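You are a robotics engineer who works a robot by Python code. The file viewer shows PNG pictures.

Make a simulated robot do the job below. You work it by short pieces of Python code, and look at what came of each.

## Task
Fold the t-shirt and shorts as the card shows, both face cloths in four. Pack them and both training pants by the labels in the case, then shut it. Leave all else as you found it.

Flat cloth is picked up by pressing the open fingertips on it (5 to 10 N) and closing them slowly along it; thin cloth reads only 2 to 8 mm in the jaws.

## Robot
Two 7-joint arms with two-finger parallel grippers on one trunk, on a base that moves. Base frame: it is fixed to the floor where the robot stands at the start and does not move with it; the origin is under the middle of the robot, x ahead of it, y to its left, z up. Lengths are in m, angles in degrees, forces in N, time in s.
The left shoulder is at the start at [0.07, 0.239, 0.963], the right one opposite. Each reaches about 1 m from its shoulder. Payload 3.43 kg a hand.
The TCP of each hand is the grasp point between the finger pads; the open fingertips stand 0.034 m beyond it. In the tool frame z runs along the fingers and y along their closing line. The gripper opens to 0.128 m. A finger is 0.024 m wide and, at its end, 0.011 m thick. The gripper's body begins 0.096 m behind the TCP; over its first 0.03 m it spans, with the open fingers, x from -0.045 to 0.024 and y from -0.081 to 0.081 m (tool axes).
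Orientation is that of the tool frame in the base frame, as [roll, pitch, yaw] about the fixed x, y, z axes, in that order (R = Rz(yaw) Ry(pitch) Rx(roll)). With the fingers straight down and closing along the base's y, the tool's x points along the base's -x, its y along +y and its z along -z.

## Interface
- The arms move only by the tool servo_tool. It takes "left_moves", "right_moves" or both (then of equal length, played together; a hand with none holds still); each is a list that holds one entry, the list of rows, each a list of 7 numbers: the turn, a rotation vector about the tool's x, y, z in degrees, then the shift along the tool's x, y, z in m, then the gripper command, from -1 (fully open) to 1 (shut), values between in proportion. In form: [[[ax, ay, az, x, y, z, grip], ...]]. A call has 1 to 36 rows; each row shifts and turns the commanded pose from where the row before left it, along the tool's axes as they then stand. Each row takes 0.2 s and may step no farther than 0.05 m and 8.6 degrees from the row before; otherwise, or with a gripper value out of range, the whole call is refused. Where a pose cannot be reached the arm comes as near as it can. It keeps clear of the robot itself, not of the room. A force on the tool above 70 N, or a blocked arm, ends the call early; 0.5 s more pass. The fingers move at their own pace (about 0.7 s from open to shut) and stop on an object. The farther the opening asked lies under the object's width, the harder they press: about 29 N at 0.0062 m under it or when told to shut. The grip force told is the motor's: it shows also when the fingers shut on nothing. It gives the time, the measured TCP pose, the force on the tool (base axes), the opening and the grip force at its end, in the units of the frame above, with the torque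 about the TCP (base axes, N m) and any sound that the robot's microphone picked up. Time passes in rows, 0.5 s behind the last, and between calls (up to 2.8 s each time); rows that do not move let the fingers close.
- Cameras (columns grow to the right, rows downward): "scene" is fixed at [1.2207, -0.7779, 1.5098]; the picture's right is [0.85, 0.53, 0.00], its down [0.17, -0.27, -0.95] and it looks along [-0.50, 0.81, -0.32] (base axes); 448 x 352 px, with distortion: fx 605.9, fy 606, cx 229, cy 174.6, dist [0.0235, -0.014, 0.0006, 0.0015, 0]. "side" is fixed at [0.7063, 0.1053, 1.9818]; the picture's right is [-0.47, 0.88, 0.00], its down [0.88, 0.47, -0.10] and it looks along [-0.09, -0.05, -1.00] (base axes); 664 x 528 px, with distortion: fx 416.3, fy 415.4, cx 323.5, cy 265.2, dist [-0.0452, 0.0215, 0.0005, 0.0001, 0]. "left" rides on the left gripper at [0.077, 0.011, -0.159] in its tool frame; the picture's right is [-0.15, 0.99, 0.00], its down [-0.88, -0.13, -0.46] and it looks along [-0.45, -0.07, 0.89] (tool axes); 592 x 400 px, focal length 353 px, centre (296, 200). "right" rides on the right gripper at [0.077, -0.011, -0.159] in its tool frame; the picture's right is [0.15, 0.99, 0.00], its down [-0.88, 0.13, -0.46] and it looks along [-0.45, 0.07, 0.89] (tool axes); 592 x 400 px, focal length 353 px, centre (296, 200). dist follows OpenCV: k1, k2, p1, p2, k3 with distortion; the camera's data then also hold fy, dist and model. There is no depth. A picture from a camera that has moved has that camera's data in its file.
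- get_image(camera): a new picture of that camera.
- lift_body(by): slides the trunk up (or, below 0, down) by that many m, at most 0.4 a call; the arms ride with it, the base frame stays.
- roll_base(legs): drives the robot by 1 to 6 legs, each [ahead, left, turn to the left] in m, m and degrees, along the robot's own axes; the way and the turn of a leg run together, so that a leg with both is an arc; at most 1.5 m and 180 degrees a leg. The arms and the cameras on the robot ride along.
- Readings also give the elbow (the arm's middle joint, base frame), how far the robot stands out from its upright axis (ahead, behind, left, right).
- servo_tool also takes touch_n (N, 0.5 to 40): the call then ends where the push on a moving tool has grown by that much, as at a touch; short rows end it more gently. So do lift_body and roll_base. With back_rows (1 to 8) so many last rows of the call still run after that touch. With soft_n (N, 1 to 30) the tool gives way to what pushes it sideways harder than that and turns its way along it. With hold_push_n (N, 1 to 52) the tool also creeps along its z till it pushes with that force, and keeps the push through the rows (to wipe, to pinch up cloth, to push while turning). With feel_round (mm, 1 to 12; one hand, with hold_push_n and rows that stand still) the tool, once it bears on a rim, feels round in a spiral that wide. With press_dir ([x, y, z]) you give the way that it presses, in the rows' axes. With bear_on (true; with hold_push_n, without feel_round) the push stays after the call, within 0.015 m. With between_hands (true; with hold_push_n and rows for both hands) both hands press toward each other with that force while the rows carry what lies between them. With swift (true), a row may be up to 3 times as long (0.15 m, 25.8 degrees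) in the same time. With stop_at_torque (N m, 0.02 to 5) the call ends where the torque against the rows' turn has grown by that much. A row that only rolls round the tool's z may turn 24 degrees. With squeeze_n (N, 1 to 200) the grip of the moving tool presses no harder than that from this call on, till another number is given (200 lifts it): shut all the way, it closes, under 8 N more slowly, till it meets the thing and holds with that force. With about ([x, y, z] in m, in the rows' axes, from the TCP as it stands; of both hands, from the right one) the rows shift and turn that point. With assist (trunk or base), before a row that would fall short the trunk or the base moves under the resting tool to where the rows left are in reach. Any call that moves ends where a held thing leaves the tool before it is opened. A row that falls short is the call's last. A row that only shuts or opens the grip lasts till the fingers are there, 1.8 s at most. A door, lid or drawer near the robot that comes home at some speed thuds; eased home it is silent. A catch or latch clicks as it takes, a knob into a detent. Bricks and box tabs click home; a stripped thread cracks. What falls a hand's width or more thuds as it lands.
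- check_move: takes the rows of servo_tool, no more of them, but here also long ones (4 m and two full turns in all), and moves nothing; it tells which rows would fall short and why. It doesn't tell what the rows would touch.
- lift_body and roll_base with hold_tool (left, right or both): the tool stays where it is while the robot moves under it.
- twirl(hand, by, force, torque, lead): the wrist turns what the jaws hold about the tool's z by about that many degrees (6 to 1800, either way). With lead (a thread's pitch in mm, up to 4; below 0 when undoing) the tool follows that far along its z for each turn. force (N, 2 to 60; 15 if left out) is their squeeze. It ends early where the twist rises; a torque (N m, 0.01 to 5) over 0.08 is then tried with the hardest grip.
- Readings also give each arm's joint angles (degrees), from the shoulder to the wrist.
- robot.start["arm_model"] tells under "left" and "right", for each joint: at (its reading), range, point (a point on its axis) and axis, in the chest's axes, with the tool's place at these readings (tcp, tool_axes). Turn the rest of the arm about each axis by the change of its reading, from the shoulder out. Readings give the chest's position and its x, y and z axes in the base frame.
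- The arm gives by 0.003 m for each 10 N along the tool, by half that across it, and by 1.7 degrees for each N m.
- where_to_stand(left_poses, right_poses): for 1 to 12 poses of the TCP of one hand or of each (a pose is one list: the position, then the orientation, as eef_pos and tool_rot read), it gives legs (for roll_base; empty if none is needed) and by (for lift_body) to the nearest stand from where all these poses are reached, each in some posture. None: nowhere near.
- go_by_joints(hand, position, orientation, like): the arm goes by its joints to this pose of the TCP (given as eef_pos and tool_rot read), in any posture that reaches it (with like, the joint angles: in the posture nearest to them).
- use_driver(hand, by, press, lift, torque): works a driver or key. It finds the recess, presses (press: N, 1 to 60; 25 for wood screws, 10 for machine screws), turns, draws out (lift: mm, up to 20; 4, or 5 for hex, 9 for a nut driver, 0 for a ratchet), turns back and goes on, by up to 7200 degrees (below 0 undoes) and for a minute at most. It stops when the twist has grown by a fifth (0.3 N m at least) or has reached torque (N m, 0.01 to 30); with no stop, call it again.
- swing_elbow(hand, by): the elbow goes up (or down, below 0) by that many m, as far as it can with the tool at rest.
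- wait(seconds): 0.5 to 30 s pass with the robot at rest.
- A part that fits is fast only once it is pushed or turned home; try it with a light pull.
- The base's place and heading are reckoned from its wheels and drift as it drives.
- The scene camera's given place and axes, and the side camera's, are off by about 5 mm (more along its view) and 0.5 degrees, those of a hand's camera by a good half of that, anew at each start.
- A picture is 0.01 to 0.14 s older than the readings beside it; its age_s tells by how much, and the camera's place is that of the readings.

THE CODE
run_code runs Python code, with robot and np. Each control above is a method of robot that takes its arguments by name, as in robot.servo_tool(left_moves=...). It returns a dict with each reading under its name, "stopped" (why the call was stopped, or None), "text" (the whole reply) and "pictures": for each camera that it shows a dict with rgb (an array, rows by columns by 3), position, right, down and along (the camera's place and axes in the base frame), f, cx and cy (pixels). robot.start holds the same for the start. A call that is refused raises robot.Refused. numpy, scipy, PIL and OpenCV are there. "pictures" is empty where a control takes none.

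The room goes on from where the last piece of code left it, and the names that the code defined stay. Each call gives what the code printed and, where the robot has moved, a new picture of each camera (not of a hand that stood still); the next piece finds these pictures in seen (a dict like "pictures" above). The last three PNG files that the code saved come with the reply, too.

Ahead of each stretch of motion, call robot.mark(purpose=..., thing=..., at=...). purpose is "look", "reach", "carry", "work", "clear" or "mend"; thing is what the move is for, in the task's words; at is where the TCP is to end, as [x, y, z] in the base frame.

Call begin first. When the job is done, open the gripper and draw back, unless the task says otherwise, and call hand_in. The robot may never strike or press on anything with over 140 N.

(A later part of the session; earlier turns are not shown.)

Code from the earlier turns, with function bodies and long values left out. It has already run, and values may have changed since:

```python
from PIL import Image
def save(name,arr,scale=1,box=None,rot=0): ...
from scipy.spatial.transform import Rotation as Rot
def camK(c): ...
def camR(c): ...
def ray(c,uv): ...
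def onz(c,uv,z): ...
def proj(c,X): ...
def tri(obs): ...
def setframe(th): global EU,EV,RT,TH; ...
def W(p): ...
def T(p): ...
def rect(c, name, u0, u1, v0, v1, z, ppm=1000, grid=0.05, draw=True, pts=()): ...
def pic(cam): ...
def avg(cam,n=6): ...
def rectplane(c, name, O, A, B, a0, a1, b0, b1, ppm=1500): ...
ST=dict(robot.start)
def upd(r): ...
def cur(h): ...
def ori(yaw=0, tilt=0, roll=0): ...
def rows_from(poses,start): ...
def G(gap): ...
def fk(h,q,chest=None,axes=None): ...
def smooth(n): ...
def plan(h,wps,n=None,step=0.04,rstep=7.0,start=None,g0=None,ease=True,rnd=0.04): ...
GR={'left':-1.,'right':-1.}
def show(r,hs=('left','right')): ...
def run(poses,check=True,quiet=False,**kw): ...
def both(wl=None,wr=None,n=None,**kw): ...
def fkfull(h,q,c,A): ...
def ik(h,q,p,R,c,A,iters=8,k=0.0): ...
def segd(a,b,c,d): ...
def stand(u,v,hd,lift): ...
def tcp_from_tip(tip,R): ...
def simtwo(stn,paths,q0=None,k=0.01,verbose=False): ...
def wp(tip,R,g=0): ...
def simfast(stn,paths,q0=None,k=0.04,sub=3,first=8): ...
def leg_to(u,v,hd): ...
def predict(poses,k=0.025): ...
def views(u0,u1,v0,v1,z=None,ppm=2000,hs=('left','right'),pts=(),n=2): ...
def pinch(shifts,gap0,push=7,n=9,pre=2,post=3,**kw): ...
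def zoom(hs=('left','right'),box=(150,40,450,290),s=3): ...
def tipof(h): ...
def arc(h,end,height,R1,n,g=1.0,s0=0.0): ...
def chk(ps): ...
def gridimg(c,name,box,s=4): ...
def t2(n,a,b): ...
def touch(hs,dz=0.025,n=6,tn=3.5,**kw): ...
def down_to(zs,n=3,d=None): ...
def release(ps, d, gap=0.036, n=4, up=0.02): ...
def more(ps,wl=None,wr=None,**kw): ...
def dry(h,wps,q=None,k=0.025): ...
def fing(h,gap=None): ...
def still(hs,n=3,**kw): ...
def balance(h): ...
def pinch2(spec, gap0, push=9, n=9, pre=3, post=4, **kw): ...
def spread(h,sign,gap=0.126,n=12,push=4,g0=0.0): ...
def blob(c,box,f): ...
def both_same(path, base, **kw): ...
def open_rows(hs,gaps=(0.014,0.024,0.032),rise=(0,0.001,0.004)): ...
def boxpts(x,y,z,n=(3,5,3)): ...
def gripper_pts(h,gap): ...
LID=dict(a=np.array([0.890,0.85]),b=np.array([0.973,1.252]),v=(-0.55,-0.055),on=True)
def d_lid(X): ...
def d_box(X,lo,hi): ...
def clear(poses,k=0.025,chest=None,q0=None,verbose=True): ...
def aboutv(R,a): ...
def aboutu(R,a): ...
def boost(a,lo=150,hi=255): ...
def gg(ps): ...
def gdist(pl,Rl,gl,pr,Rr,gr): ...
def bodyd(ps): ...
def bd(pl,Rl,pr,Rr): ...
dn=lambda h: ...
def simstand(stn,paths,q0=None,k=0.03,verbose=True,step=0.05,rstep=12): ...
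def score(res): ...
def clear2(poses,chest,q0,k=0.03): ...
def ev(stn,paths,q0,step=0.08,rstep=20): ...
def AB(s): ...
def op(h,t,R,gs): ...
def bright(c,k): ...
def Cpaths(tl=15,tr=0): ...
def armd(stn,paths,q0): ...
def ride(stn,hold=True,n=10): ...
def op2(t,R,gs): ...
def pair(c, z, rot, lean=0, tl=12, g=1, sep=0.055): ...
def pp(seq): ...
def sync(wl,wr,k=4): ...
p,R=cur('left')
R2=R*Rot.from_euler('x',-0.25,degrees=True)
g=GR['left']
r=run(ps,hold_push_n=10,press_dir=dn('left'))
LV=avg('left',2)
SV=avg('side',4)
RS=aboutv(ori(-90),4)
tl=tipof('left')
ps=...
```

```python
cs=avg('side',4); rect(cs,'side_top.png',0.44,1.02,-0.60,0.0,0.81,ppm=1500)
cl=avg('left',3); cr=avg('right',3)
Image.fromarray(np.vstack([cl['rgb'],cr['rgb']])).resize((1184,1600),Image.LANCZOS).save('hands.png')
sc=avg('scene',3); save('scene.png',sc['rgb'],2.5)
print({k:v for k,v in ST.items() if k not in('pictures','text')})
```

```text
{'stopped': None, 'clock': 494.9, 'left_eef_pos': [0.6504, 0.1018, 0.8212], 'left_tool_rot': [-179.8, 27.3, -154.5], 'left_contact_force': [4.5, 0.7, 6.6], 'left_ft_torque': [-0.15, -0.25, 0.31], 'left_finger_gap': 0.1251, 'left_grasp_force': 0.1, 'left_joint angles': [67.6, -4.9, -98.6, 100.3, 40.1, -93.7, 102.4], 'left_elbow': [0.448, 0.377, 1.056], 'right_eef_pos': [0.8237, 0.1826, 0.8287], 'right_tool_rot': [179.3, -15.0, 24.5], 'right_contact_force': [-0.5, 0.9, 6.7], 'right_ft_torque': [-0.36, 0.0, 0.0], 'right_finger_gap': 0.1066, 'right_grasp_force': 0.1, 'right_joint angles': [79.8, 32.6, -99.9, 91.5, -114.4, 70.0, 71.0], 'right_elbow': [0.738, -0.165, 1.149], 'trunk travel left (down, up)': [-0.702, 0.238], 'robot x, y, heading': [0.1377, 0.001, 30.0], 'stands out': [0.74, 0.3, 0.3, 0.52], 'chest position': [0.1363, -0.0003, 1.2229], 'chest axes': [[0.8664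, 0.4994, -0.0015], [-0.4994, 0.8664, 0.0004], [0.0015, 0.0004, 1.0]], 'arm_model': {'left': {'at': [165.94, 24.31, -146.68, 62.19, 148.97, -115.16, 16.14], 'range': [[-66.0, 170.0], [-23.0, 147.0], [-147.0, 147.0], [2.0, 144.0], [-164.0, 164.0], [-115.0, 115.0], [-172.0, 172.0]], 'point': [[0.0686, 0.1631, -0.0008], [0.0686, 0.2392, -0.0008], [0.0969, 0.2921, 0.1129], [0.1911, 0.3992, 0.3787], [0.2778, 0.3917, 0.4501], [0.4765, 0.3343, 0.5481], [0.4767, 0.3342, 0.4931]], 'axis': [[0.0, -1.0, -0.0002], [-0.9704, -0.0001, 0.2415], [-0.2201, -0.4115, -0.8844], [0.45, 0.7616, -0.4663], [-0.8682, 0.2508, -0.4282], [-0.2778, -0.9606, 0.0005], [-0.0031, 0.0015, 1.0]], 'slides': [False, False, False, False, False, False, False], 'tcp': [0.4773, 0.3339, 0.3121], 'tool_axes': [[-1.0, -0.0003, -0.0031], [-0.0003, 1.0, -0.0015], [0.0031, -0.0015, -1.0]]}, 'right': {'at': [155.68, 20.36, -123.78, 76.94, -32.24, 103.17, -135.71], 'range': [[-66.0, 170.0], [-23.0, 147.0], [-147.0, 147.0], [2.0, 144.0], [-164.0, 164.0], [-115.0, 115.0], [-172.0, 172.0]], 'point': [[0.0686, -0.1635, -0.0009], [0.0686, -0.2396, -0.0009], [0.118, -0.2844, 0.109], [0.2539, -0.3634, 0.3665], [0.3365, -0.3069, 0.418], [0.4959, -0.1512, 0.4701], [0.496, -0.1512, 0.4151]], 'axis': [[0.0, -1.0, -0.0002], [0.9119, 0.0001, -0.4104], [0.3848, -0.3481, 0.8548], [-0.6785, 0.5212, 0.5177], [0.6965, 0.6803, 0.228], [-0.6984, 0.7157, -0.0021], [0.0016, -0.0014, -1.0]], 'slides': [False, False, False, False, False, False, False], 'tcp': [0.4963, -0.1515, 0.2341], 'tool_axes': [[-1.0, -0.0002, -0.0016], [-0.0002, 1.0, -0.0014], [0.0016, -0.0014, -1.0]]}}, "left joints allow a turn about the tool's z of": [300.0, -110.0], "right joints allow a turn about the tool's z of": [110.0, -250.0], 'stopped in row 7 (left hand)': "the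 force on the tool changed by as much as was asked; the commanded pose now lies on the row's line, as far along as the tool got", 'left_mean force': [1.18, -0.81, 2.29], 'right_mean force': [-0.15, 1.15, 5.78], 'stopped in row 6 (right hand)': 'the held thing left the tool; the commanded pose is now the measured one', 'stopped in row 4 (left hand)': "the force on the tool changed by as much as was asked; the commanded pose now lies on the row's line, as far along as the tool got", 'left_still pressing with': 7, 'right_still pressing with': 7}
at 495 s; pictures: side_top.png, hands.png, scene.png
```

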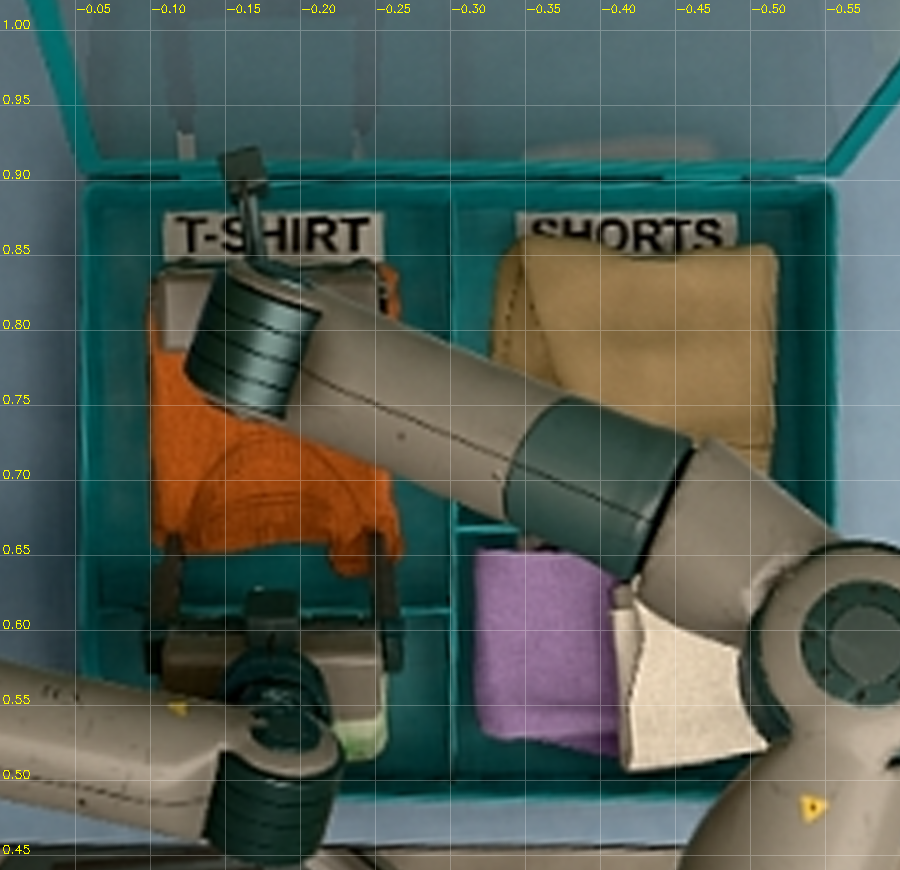

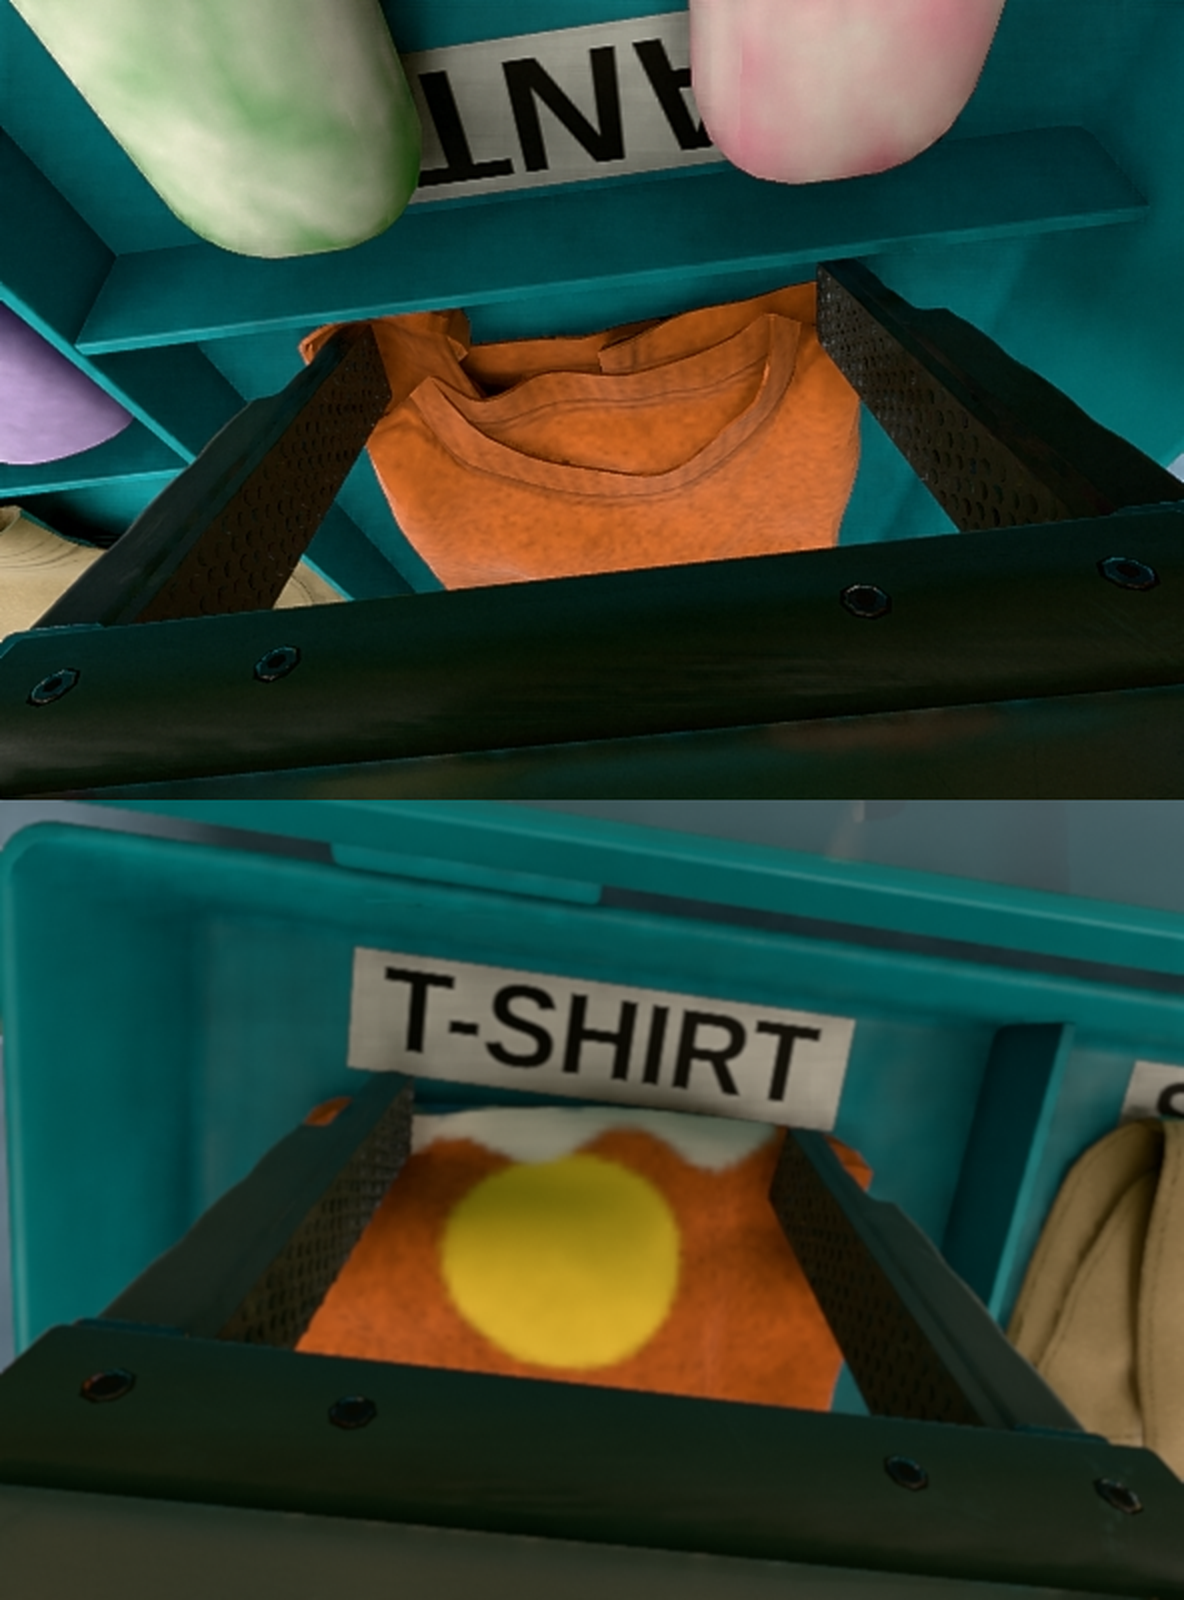

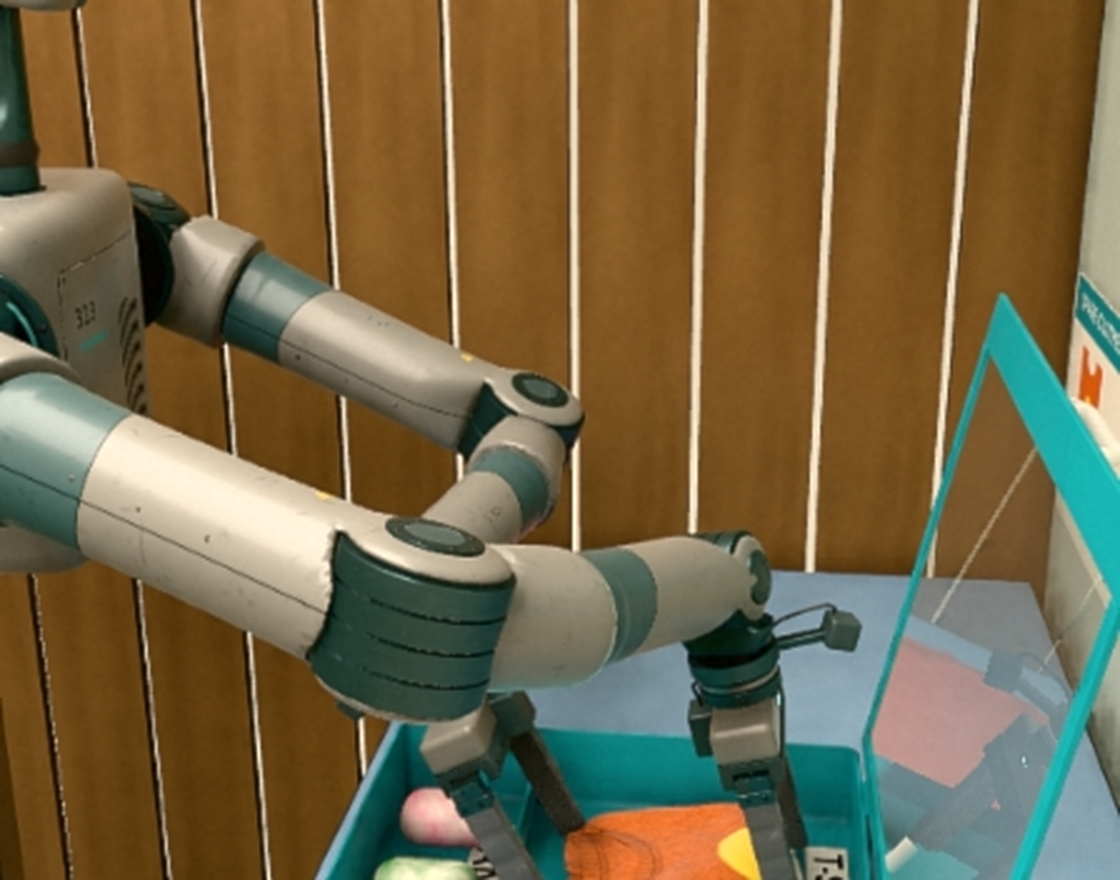

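```python
print(len(ps['left']),[np.round(T(x[0]),3).tolist() for x in ps['left'][::3]])
print(chk(ps)); gg(ps); clear(ps)
for a in(4,6,8):
    R=aboutv(ori(-90),a)
    for u,g in((0.66,0.04),(0.675,0.004)):
        print(a,u,end=' '); gg({'left':[(W(tcp_from_tip(np.array([u,-0.194,0.787]),R)),R,G(g))]})
```

```text
18 [[0.635, -0.177, 0.832], [0.638, -0.178, 0.869], [0.639, -0.18, 0.905], [0.641, -0.186, 0.904], [0.643, -0.19, 0.901], [0.645, -0.193, 0.882]]
every row is in reach
grippers apart 0.024 at row 17, end 0.024
left {'case': (0.014, 'hand', 17)} [ 80  -8 -98  85  77 -82  -1] elb [0.59 0.14 1.15]
4 0.66 grippers apart 0.016 at row 0, end 0.016
4 0.675 grippers apart 0.009 at row 0, end 0.009
6 0.66 grippers apart 0.020 at row 0, end 0.020
6 0.675 grippers apart 0.008 at row 0, end 0.008
8 0.66 grippers apart 0.026 at row 0, end 0.026
8 0.675 grippers apart 0.011 at row 0, end 0.011
at 495 s; pictures: scene, side
```

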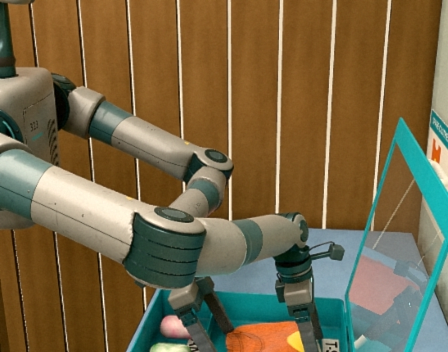

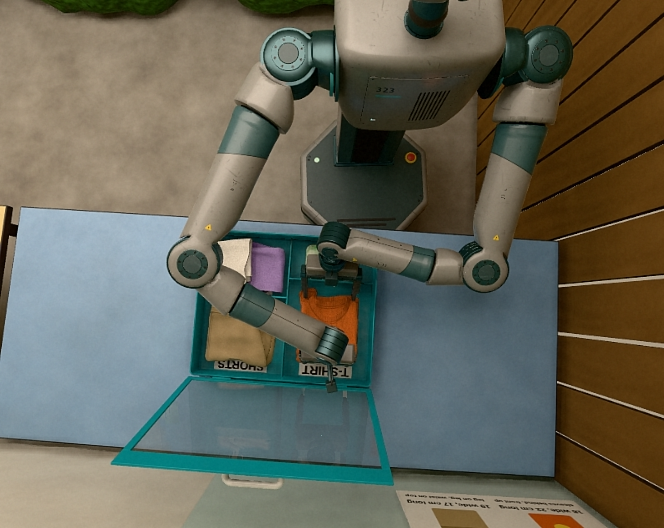

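```python
t0=tipof('left'); R0=cur('left')[1]
for tl in(0,12,20,27):
    R=aboutv(ori(-90,tl),3)
    wl=[wp(t0+[0.002,0,0.05],R0,G(0.125)),wp(np.array([0.645,-0.19,0.875]),aboutv(ori(-35,tl),8),G(0.07)),wp(np.array([0.648,-0.2,0.86]),R,G(0.022)),wp(np.array([0.648,-0.2,0.825]),R,G(0.022)),wp(np.array([0.66,-0.2,0.789]),R,G(0.04)),wp(np.array([0.675,-0.2,0.789]),R,G(0.004))]
    p_=both(wl=wl); print('tilt',tl,len(p_['left'])); gg(p_); predict(p_); clear(p_); print(chk(p_)[:200])
```

```text
tilt 0 20
grippers apart 0.009 at row 19, end 0.009
left n 20 elbow min [0.57 0.12 1.07] max [0.59 0.16 1.16] wrist max [ 0.66 -0.18  1.14] err 0.000 lim 0.84 q [ 76. -10. -98.  76.  75. -81.  -8.]
arms apart 0.08
left {'case': (0.01, 'hand', 18)} [ 76 -10 -98  76  75 -81  -8] elb [0.58 0.12 1.12]
every row is in reach
tilt 12 20
grippers apart 0.008 at row 19, end 0.008
left n 20 elbow min [0.57 0.16 1.07] max [0.59 0.19 1.15] wrist max [ 0.66 -0.14  1.13] err 0.000 lim 0.84 q [ 75.  -2. -97.  84.  74. -70.  -8.]
arms apart 0.10
left {'case': (0.01, 'hand', 18)} [ 75  -2 -97  84  74 -70  -8] elb [0.58 0.18 1.11]
every row is in reach
tilt 20 19
grippers apart 0.010 at row 18, end 0.010
left n 19 elbow min [0.57 0.16 1.07] max [0.59 0.23 1.15] wrist max [ 0.66 -0.11  1.12] err 0.000 lim 0.84 q [ 74.   3. -97.  87.  75. -61.  -9.]
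arms apart 0.12
left {'case': (0.01, 'hand', 17)} [ 74   3 -97  87  75 -61  -9] elb [0.58 0.22 1.1 ]
every row is in reach
tilt 27 20
grippers apart 0.013 at row 19, end 0.013
left n 20 elbow min [0.57 0.16 1.07] max [0.59 0.25 1.16] wrist max [ 0.66 -0.08  1.1 ] err 0.000 lim 0.84 q [ 74.   6. -99.  90.  76. -52. -11.]
arms apart 0.13
left {'case': (0.009, 'hand', 17)} [ 74   6 -99  90  76 -52 -11] elb [0.58 0.24 1.1 ]
every row is in reach
at 495 s; pictures: scene, side
```

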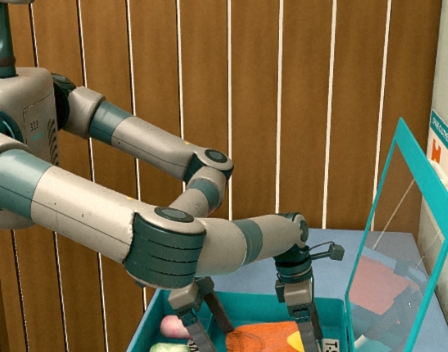

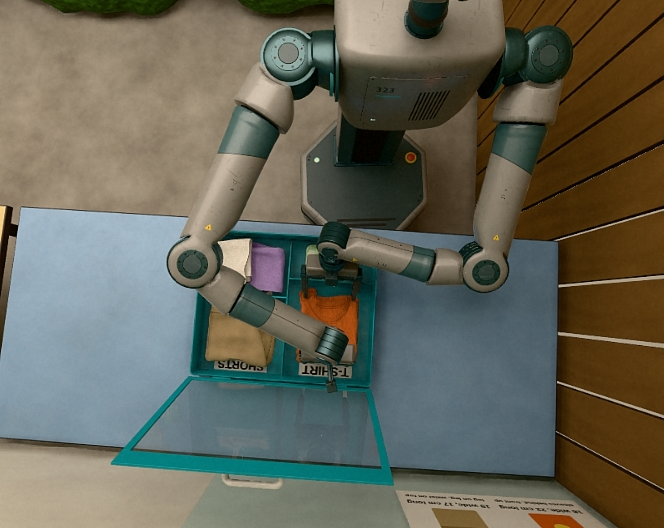

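```python
RS=aboutv(ori(-90,22),3)
wl=[wp(t0+[0.002,0,0.055],R0,G(0.125)),wp(np.array([0.645,-0.19,0.872]),aboutv(ori(-35,22),8),G(0.06)),wp(np.array([0.645,-0.2,0.858]),RS,G(0.014)),wp(np.array([0.644,-0.2,0.822]),RS,G(0.014))]
ps=both(wl=wl); gg(ps); clear(ps)
robot.mark(purpose='mend',thing='t-shirt hem',at=[float(x) for x in ps['left'][-1][0]])
r=run(ps)
cl=avg('left',3); save('l.png',cl['rgb'],2.2)
print(ST['right_contact_force'],tipof('left'),tipof('right'))
```

```text
grippers apart 0.026 at row 17, end 0.026
left {'case': (0.014, 'hand', 17)} [ 77   5 -98  96  74 -60  -2] elb [0.59 0.23 1.12]
t 499.1 stopped None
left T [ 0.64   -0.1877  0.8498] rot [177.4, 21.2, 113.1] F [ 1.2 -0.5  0.9] gap 0.0155 gf 0.1 elb [0.59 0.23 1.14] q [80.1, 3.9, -101.7, 95.9, 76.7, -57.7, -1.5]
  > left joints allow a turn about the tool's z of: [170.0, -210.0]
[-0.2, 1.1, 6.6] [ 0.6412 -0.2     0.8181] [ 0.8342 -0.1758  0.7959]
at 499 s; pictures: scene, left, side, l.png
```

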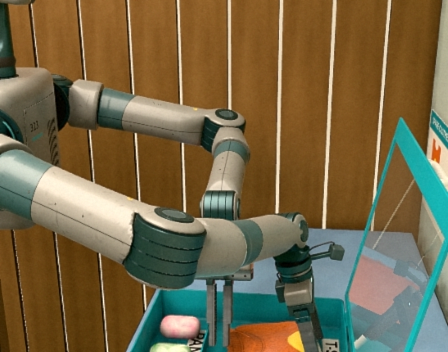

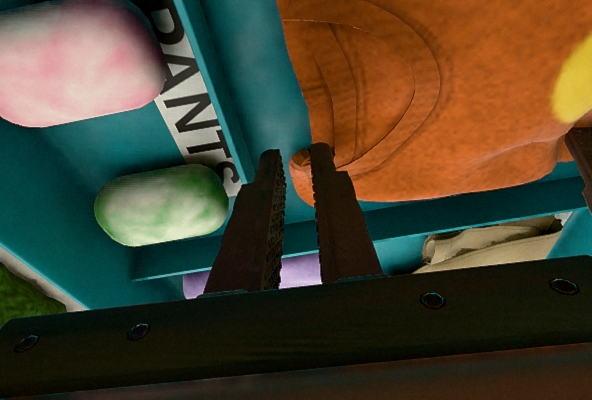

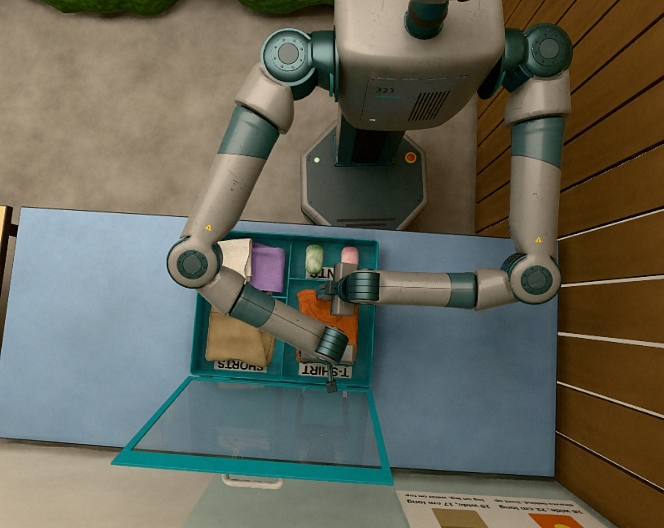

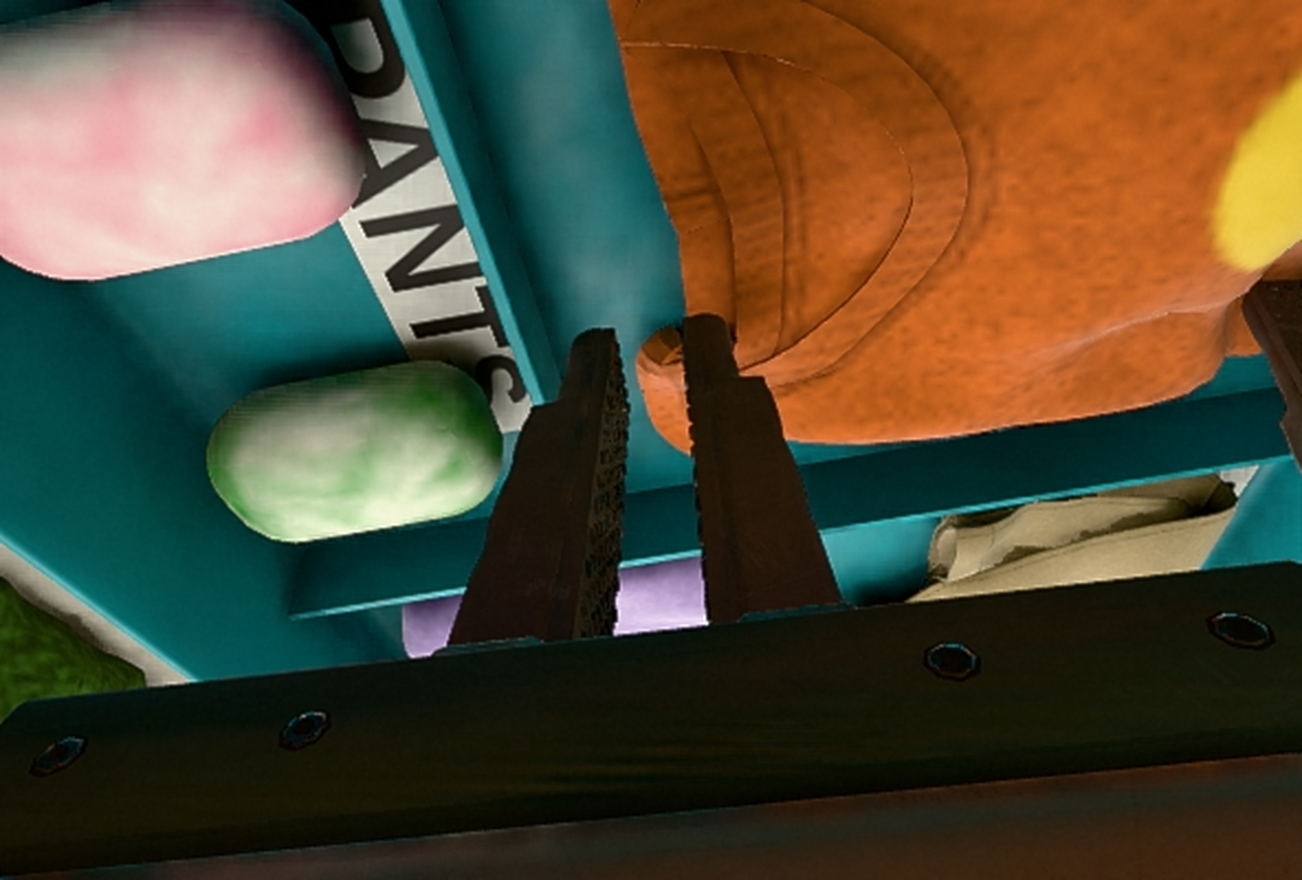

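```python
cl=avg('left',6); b=bright(cl,1.25)
A=rect(b,'a.png',0.60,0.74,-0.29,-0.10,0.787,ppm=5000,grid=0.01)
print(T(cl['position']))
cs=avg('side',4); rect(cs,'side_top.png',0.58,0.90,-0.32,-0.03,0.80,ppm=2500,grid=0.02)
```

```text
[ 0.648  -0.0586  0.9695]
at 499 s; pictures: a.png, side_top.png
```

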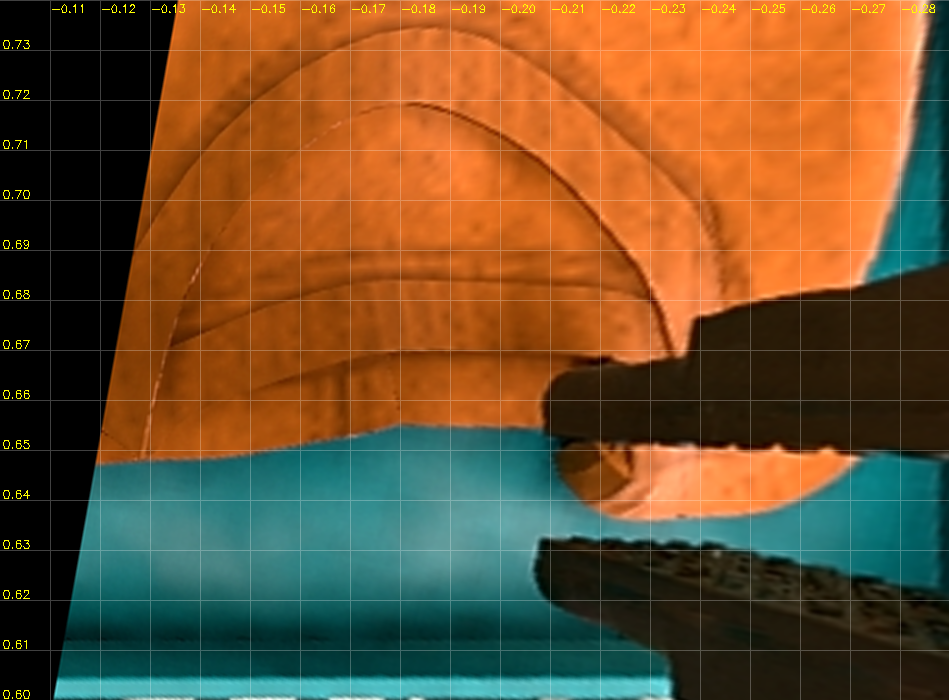

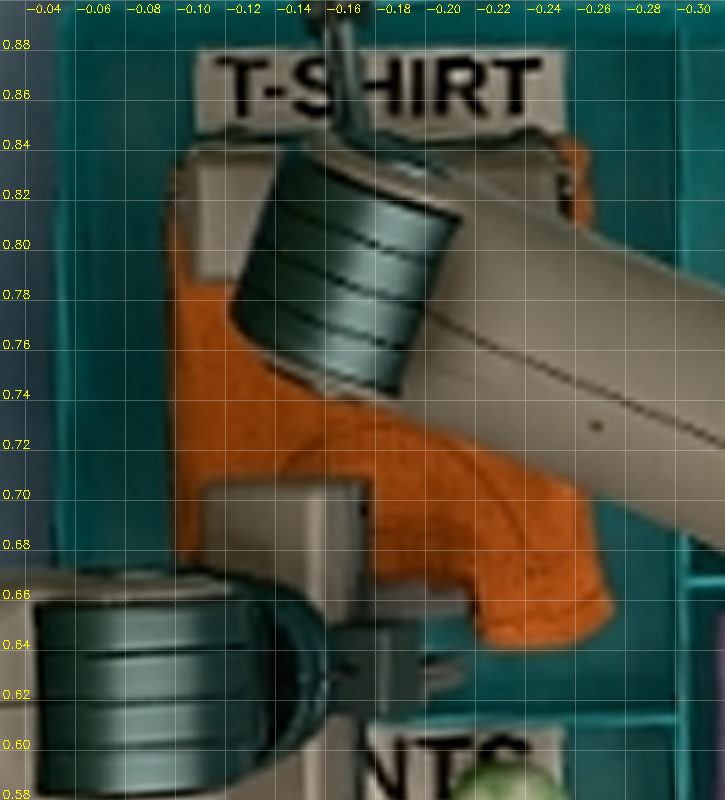

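```python
RS=aboutv(ori(-90,18),2.5); v_=-0.195
wl=[wp(np.array([0.648,v_,0.806]),RS,G(0.014)),wp(np.array([0.649,v_,0.7935]),RS,G(0.014))]
ps=both(wl=wl,n=4)
ps=more(ps,wl=[wp(np.array([0.6635,v_,0.7935]),RS,G(0.036))],step=0.004)
gg(ps); predict(ps)
q={'left':[(W(tcp_from_tip(np.array([0.68,v_,0.789]),aboutv(ori(-90,18),5))),aboutv(ori(-90,18),5),G(0.004))]}; gg(q); predict(q)
robot.mark(purpose='mend',thing='t-shirt hem',at=[float(x) for x in ps['left'][-1][0]])
r=run(ps)
cl=avg('left',4); save('l.png',bright(cl,1.2)['rgb'],3,box=(170,0,520,260))
print(ST['right_contact_force'],tipof('left'),np.round(fing('left'),3))
```

```text
grippers apart 0.009 at row 8, end 0.009
left n 9 elbow min [0.58 0.21 1.1 ] max [0.59 0.22 1.14] wrist max [ 0.65 -0.11  1.07] err 0.000 lim 0.70 q [ 75.   3. -97.  89.  74. -64.  -7.]
arms apart 0.13
grippers apart 0.009 at row 0, end 0.009
left n 1 elbow min [0.59 0.21 1.13] max [0.59 0.21 1.13] wrist max [ 0.66 -0.11  1.04] err 0.000 lim 0.71 q [  78.    2. -103.   88.   75.  -58.   -6.]
arms apart 0.12
t 501.4 stopped None
left T [ 0.6621 -0.1842  0.8255] rot [177.5, 18.0, 113.6] F [ 0.4 -0.3  0. ] gap 0.0355 gf 0.0 elb [0.59 0.21 1.14] q [79.3, 1.8, -103.5, 89.3, 78.4, -58.1, -5.6]
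  > left joints allow a turn about the tool's z of: [80.0, -210.0]
[-0.5, 0.9, 6.8] [ 0.6635 -0.1947  0.7932] [[ 0.646 -0.206  0.796]
 [ 0.638 -0.206  0.796]
 [ 0.646 -0.183  0.789]
 [ 0.638 -0.183  0.788]
 [ 0.681 -0.206  0.798]
 [ 0.689 -0.206  0.798]
 [ 0.681 -0.183  0.79 ]
 [ 0.689 -0.183  0.791]]
at 502 s; pictures: scene, left, side, l.png
```

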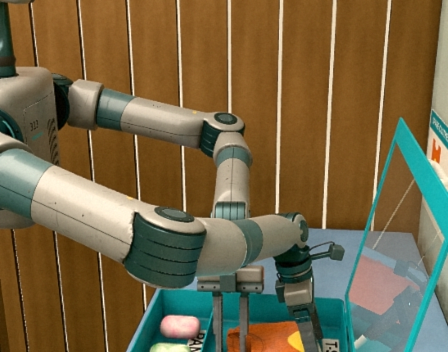

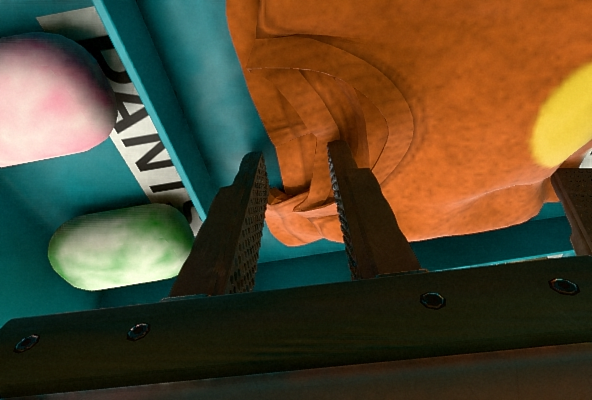

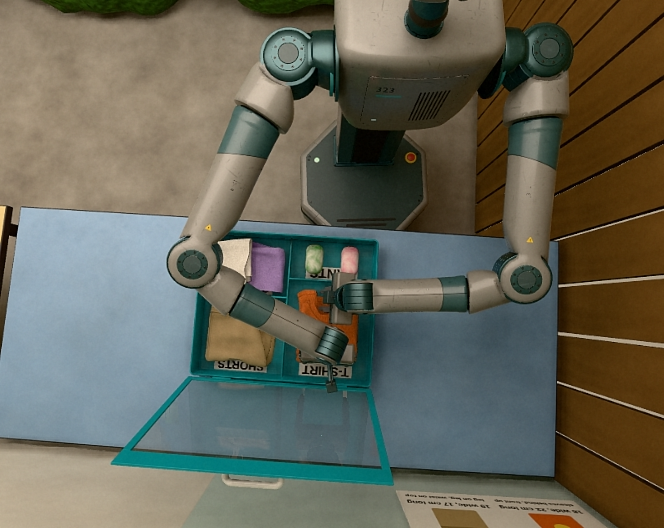

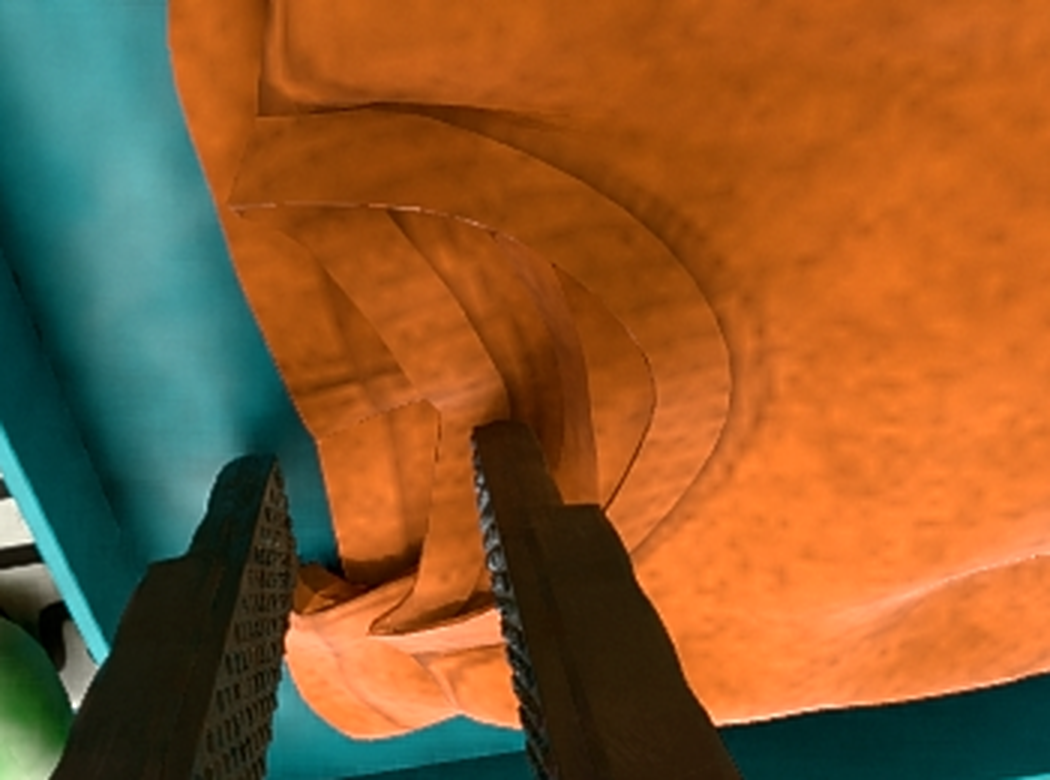

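```python
robot.mark(purpose='mend',thing='t-shirt hem',at=[float(x) for x in cur('left')[0]-[0,0,0.004]])
r=still(['left'],4,hold_push_n=7,press_dir=dn('left')); show(r,['left']); balance('left')
cl=avg('left',4); save('l.png',bright(cl,1.2)['rgb'],3,box=(170,0,520,260))
print(ST['right_contact_force'],tipof('left'),np.round(fing('left'),4))
```

```text
t 503.1 stopped None
left T [ 0.6626 -0.1845  0.8218] rot [177.2, 18.0, 113.6] F [-1.   1.6  8. ] gap 0.0355 gf 0.0 elb [0.59 0.21 1.13] q [78.9, 1.7, -103.7, 89.0, 77.8, -57.9, -5.5]
  > left joints allow a turn about the tool's z of: [80.0, -210.0]
left F tool [-1.  -0.7 -8.1] load centre y 0.0235 of +-0.0217, x 0.0156 tool y in table [ 0.999 -0.001  0.046] z 0.8218
[-0.1, 1.0, 6.1] [ 0.6641 -0.195   0.7895] [[ 0.6461 -0.2064  0.7924]
 [ 0.6382 -0.2064  0.792 ]
 [ 0.6465 -0.1836  0.785 ]
 [ 0.6385 -0.1836  0.7846]
 [ 0.6816 -0.2064  0.794 ]
 [ 0.6896 -0.2064  0.7944]
 [ 0.682  -0.1836  0.7866]
 [ 0.69   -0.1836  0.787 ]]
at 503 s; pictures: scene, left, side, l.png
```

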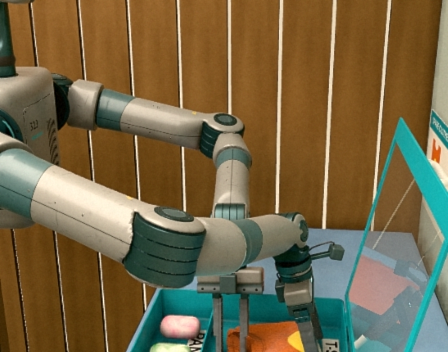

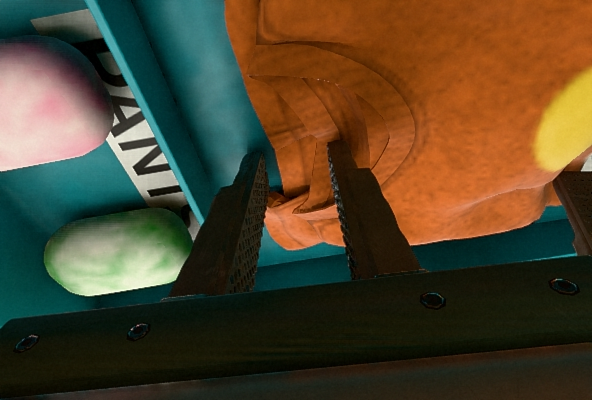

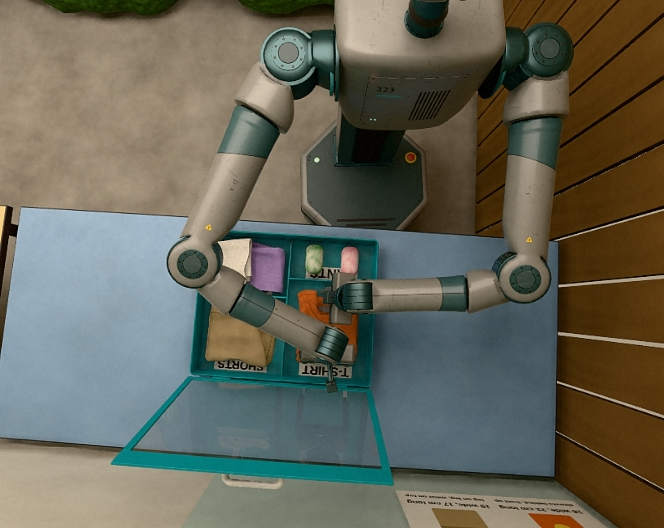

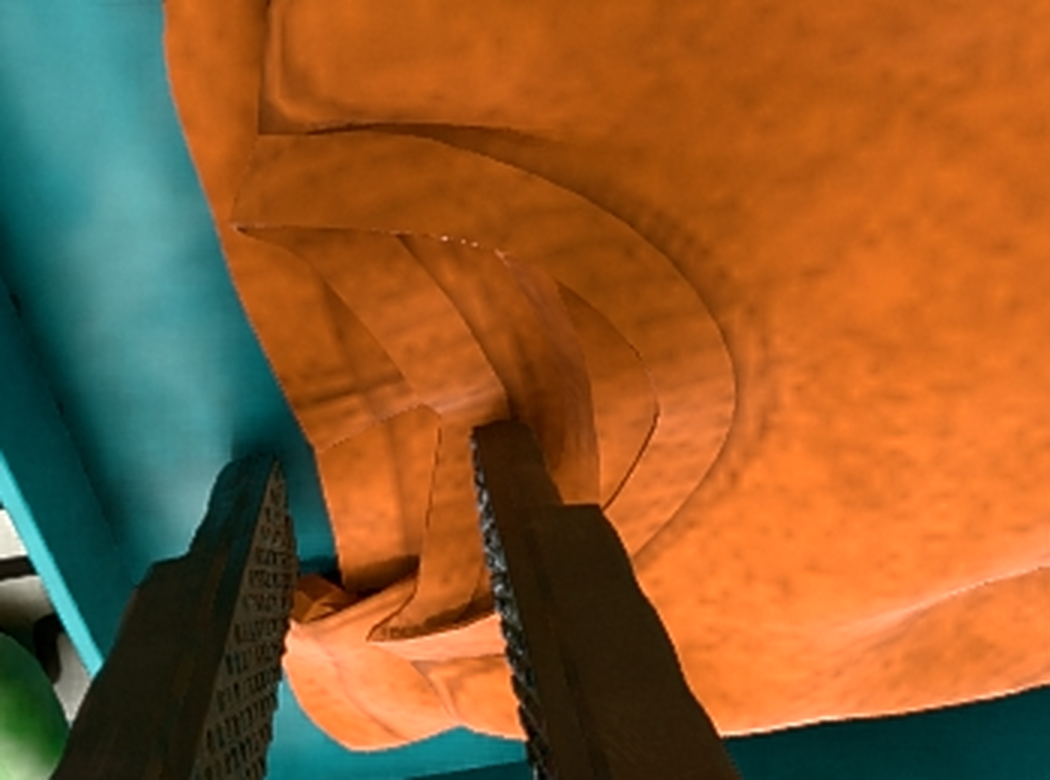

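```python
p,R=cur('left'); M=R.as_matrix(); g0=0.0355
anchor=p+0.034*M[:,2]+M[:,1]*g0/2+M[:,0]*0.012
L_=[]
for g,da in((0.0355,1.0),(0.033,1.7),(0.029,2.2),(0.025,2.7),(0.021,3.3),(0.017,4.0),(0.013,4.6),(0.009,5.0)):
    Rn=aboutv(R,da); Mn=Rn.as_matrix()
    L_.append((anchor-(0.034*Mn[:,2]+Mn[:,1]*g/2+Mn[:,0]*0.012),Rn,G(g)))
pe=anchor-(0.034*Mn[:,2]+Mn[:,1]*0.0025+Mn[:,0]*0.012)
L_+=[(pe,Rn,1.0)]*3
ps={'left':L_}; gg(ps)
robot.mark(purpose='mend',thing='t-shirt hem',at=[float(x) for x in pe])
r=run(ps,hold_push_n=7,press_dir=dn('left'))
cl=avg('left',4); save('l.png',bright(cl,1.2)['rgb'],3,box=(170,0,520,260))
print(ST['right_contact_force'],tipof('left'),np.round(fing('left'),4))
```

```text
grippers apart 0.008 at row 8, end 0.008
t 505.4 stopped None
left T [ 0.6728 -0.1855  0.8221] rot [172.4, 18.0, 112.2] F [-3.9  0.6  6.6] gap 0.0033 gf 21.3 elb [0.59 0.21 1.14] q [79.2, 1.7, -104.5, 90.3, 72.1, -56.9, -2.3]
  > left joints allow a turn about the tool's z of: [80.0, -210.0]
[0.2, 1.0, 6.2] [ 0.6769 -0.1961  0.79  ] [[ 0.6748 -0.2075  0.7935]
 [ 0.6669 -0.2075  0.7925]
 [ 0.6757 -0.1847  0.7861]
 [ 0.6678 -0.1847  0.7851]
 [ 0.6781 -0.2075  0.794 ]
 [ 0.686  -0.2075  0.795 ]
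 [ 0.679  -0.1847  0.7865]
 [ 0.687  -0.1847  0.7876]]
at 506 s; pictures: scene, left, side, l.png
```

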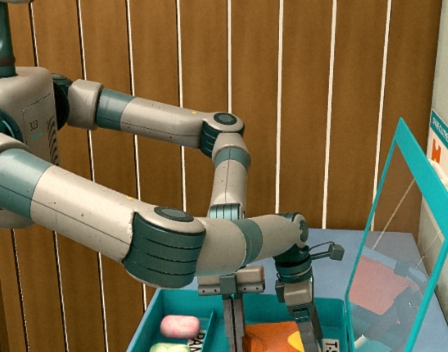

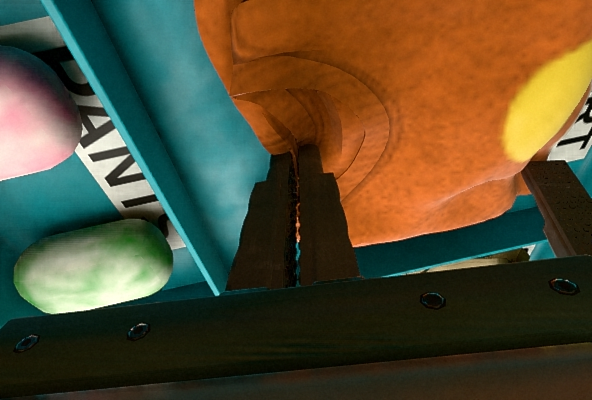

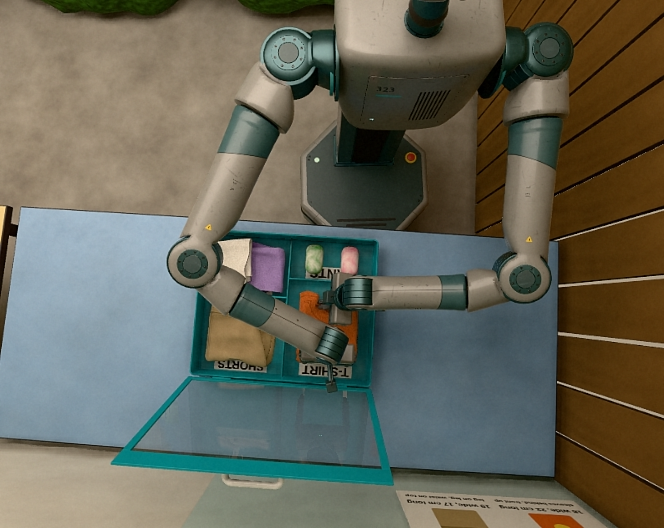

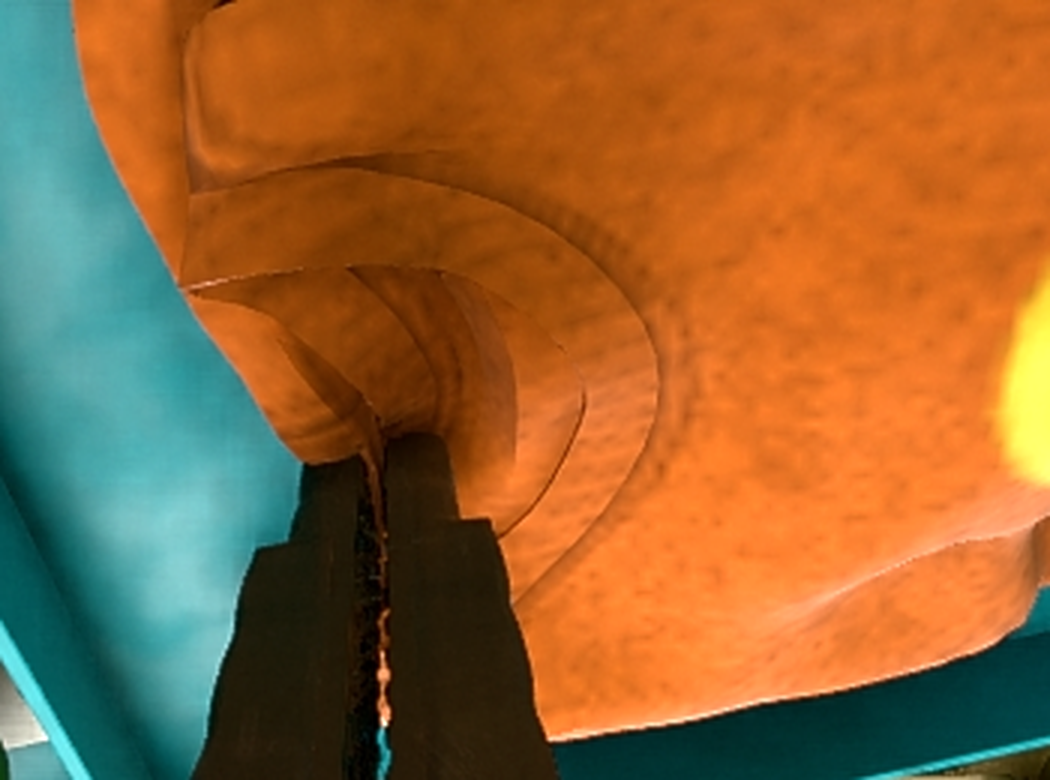

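```python
cr0=avg('right',3)
t=tipof('left'); R=cur('left')[1]
wl=[wp(t+[-0.003,0,0.009],R,1.0),wp(t+[-0.028,0,0.009],R,1.0)]
ps=both(wl=wl,n=8,step=0.006,rnd=0.003)
robot.mark(purpose='mend',thing='t-shirt hem',at=[float(x) for x in ps['left'][-1][0]])
r=run(ps)
cl=avg('left',4); cr=avg('right',3)
save('l.png',bright(cl,1.2)['rgb'],2)
Image.fromarray(np.vstack([cr0['rgb'][100:330,100:500],cr['rgb'][100:330,100:500]])).resize((1000,1150),Image.LANCZOS).save('r.png')
cs=avg('side',4); rect(cs,'side_top.png',0.58,0.90,-0.32,-0.03,0.80,ppm=2500,grid=0.02)
print(ST['right_contact_force'],tipof('left'),T(np.array(ST['left_contact_force'])))
```

```text
t 507.7 stopped None
left T [ 0.6477 -0.1847  0.8279] rot [172.1, 17.9, 112.2] F [ 2.5 -0.9 -0.4] gap 0.003 gf 20.1 elb [0.59 0.21 1.14] q [79.5, 2.3, -104.7, 95.8, 68.8, -58.5, 3.3]
  > left joints allow a turn about the tool's z of: [180.0, -210.0]
[-1.0, 0.6, 6.8] [ 0.652  -0.1953  0.7959] [ 2.5398 -0.9377 -0.4   ]
at 510 s; pictures: scene, left, side, l.png, r.png, side_top.png
```

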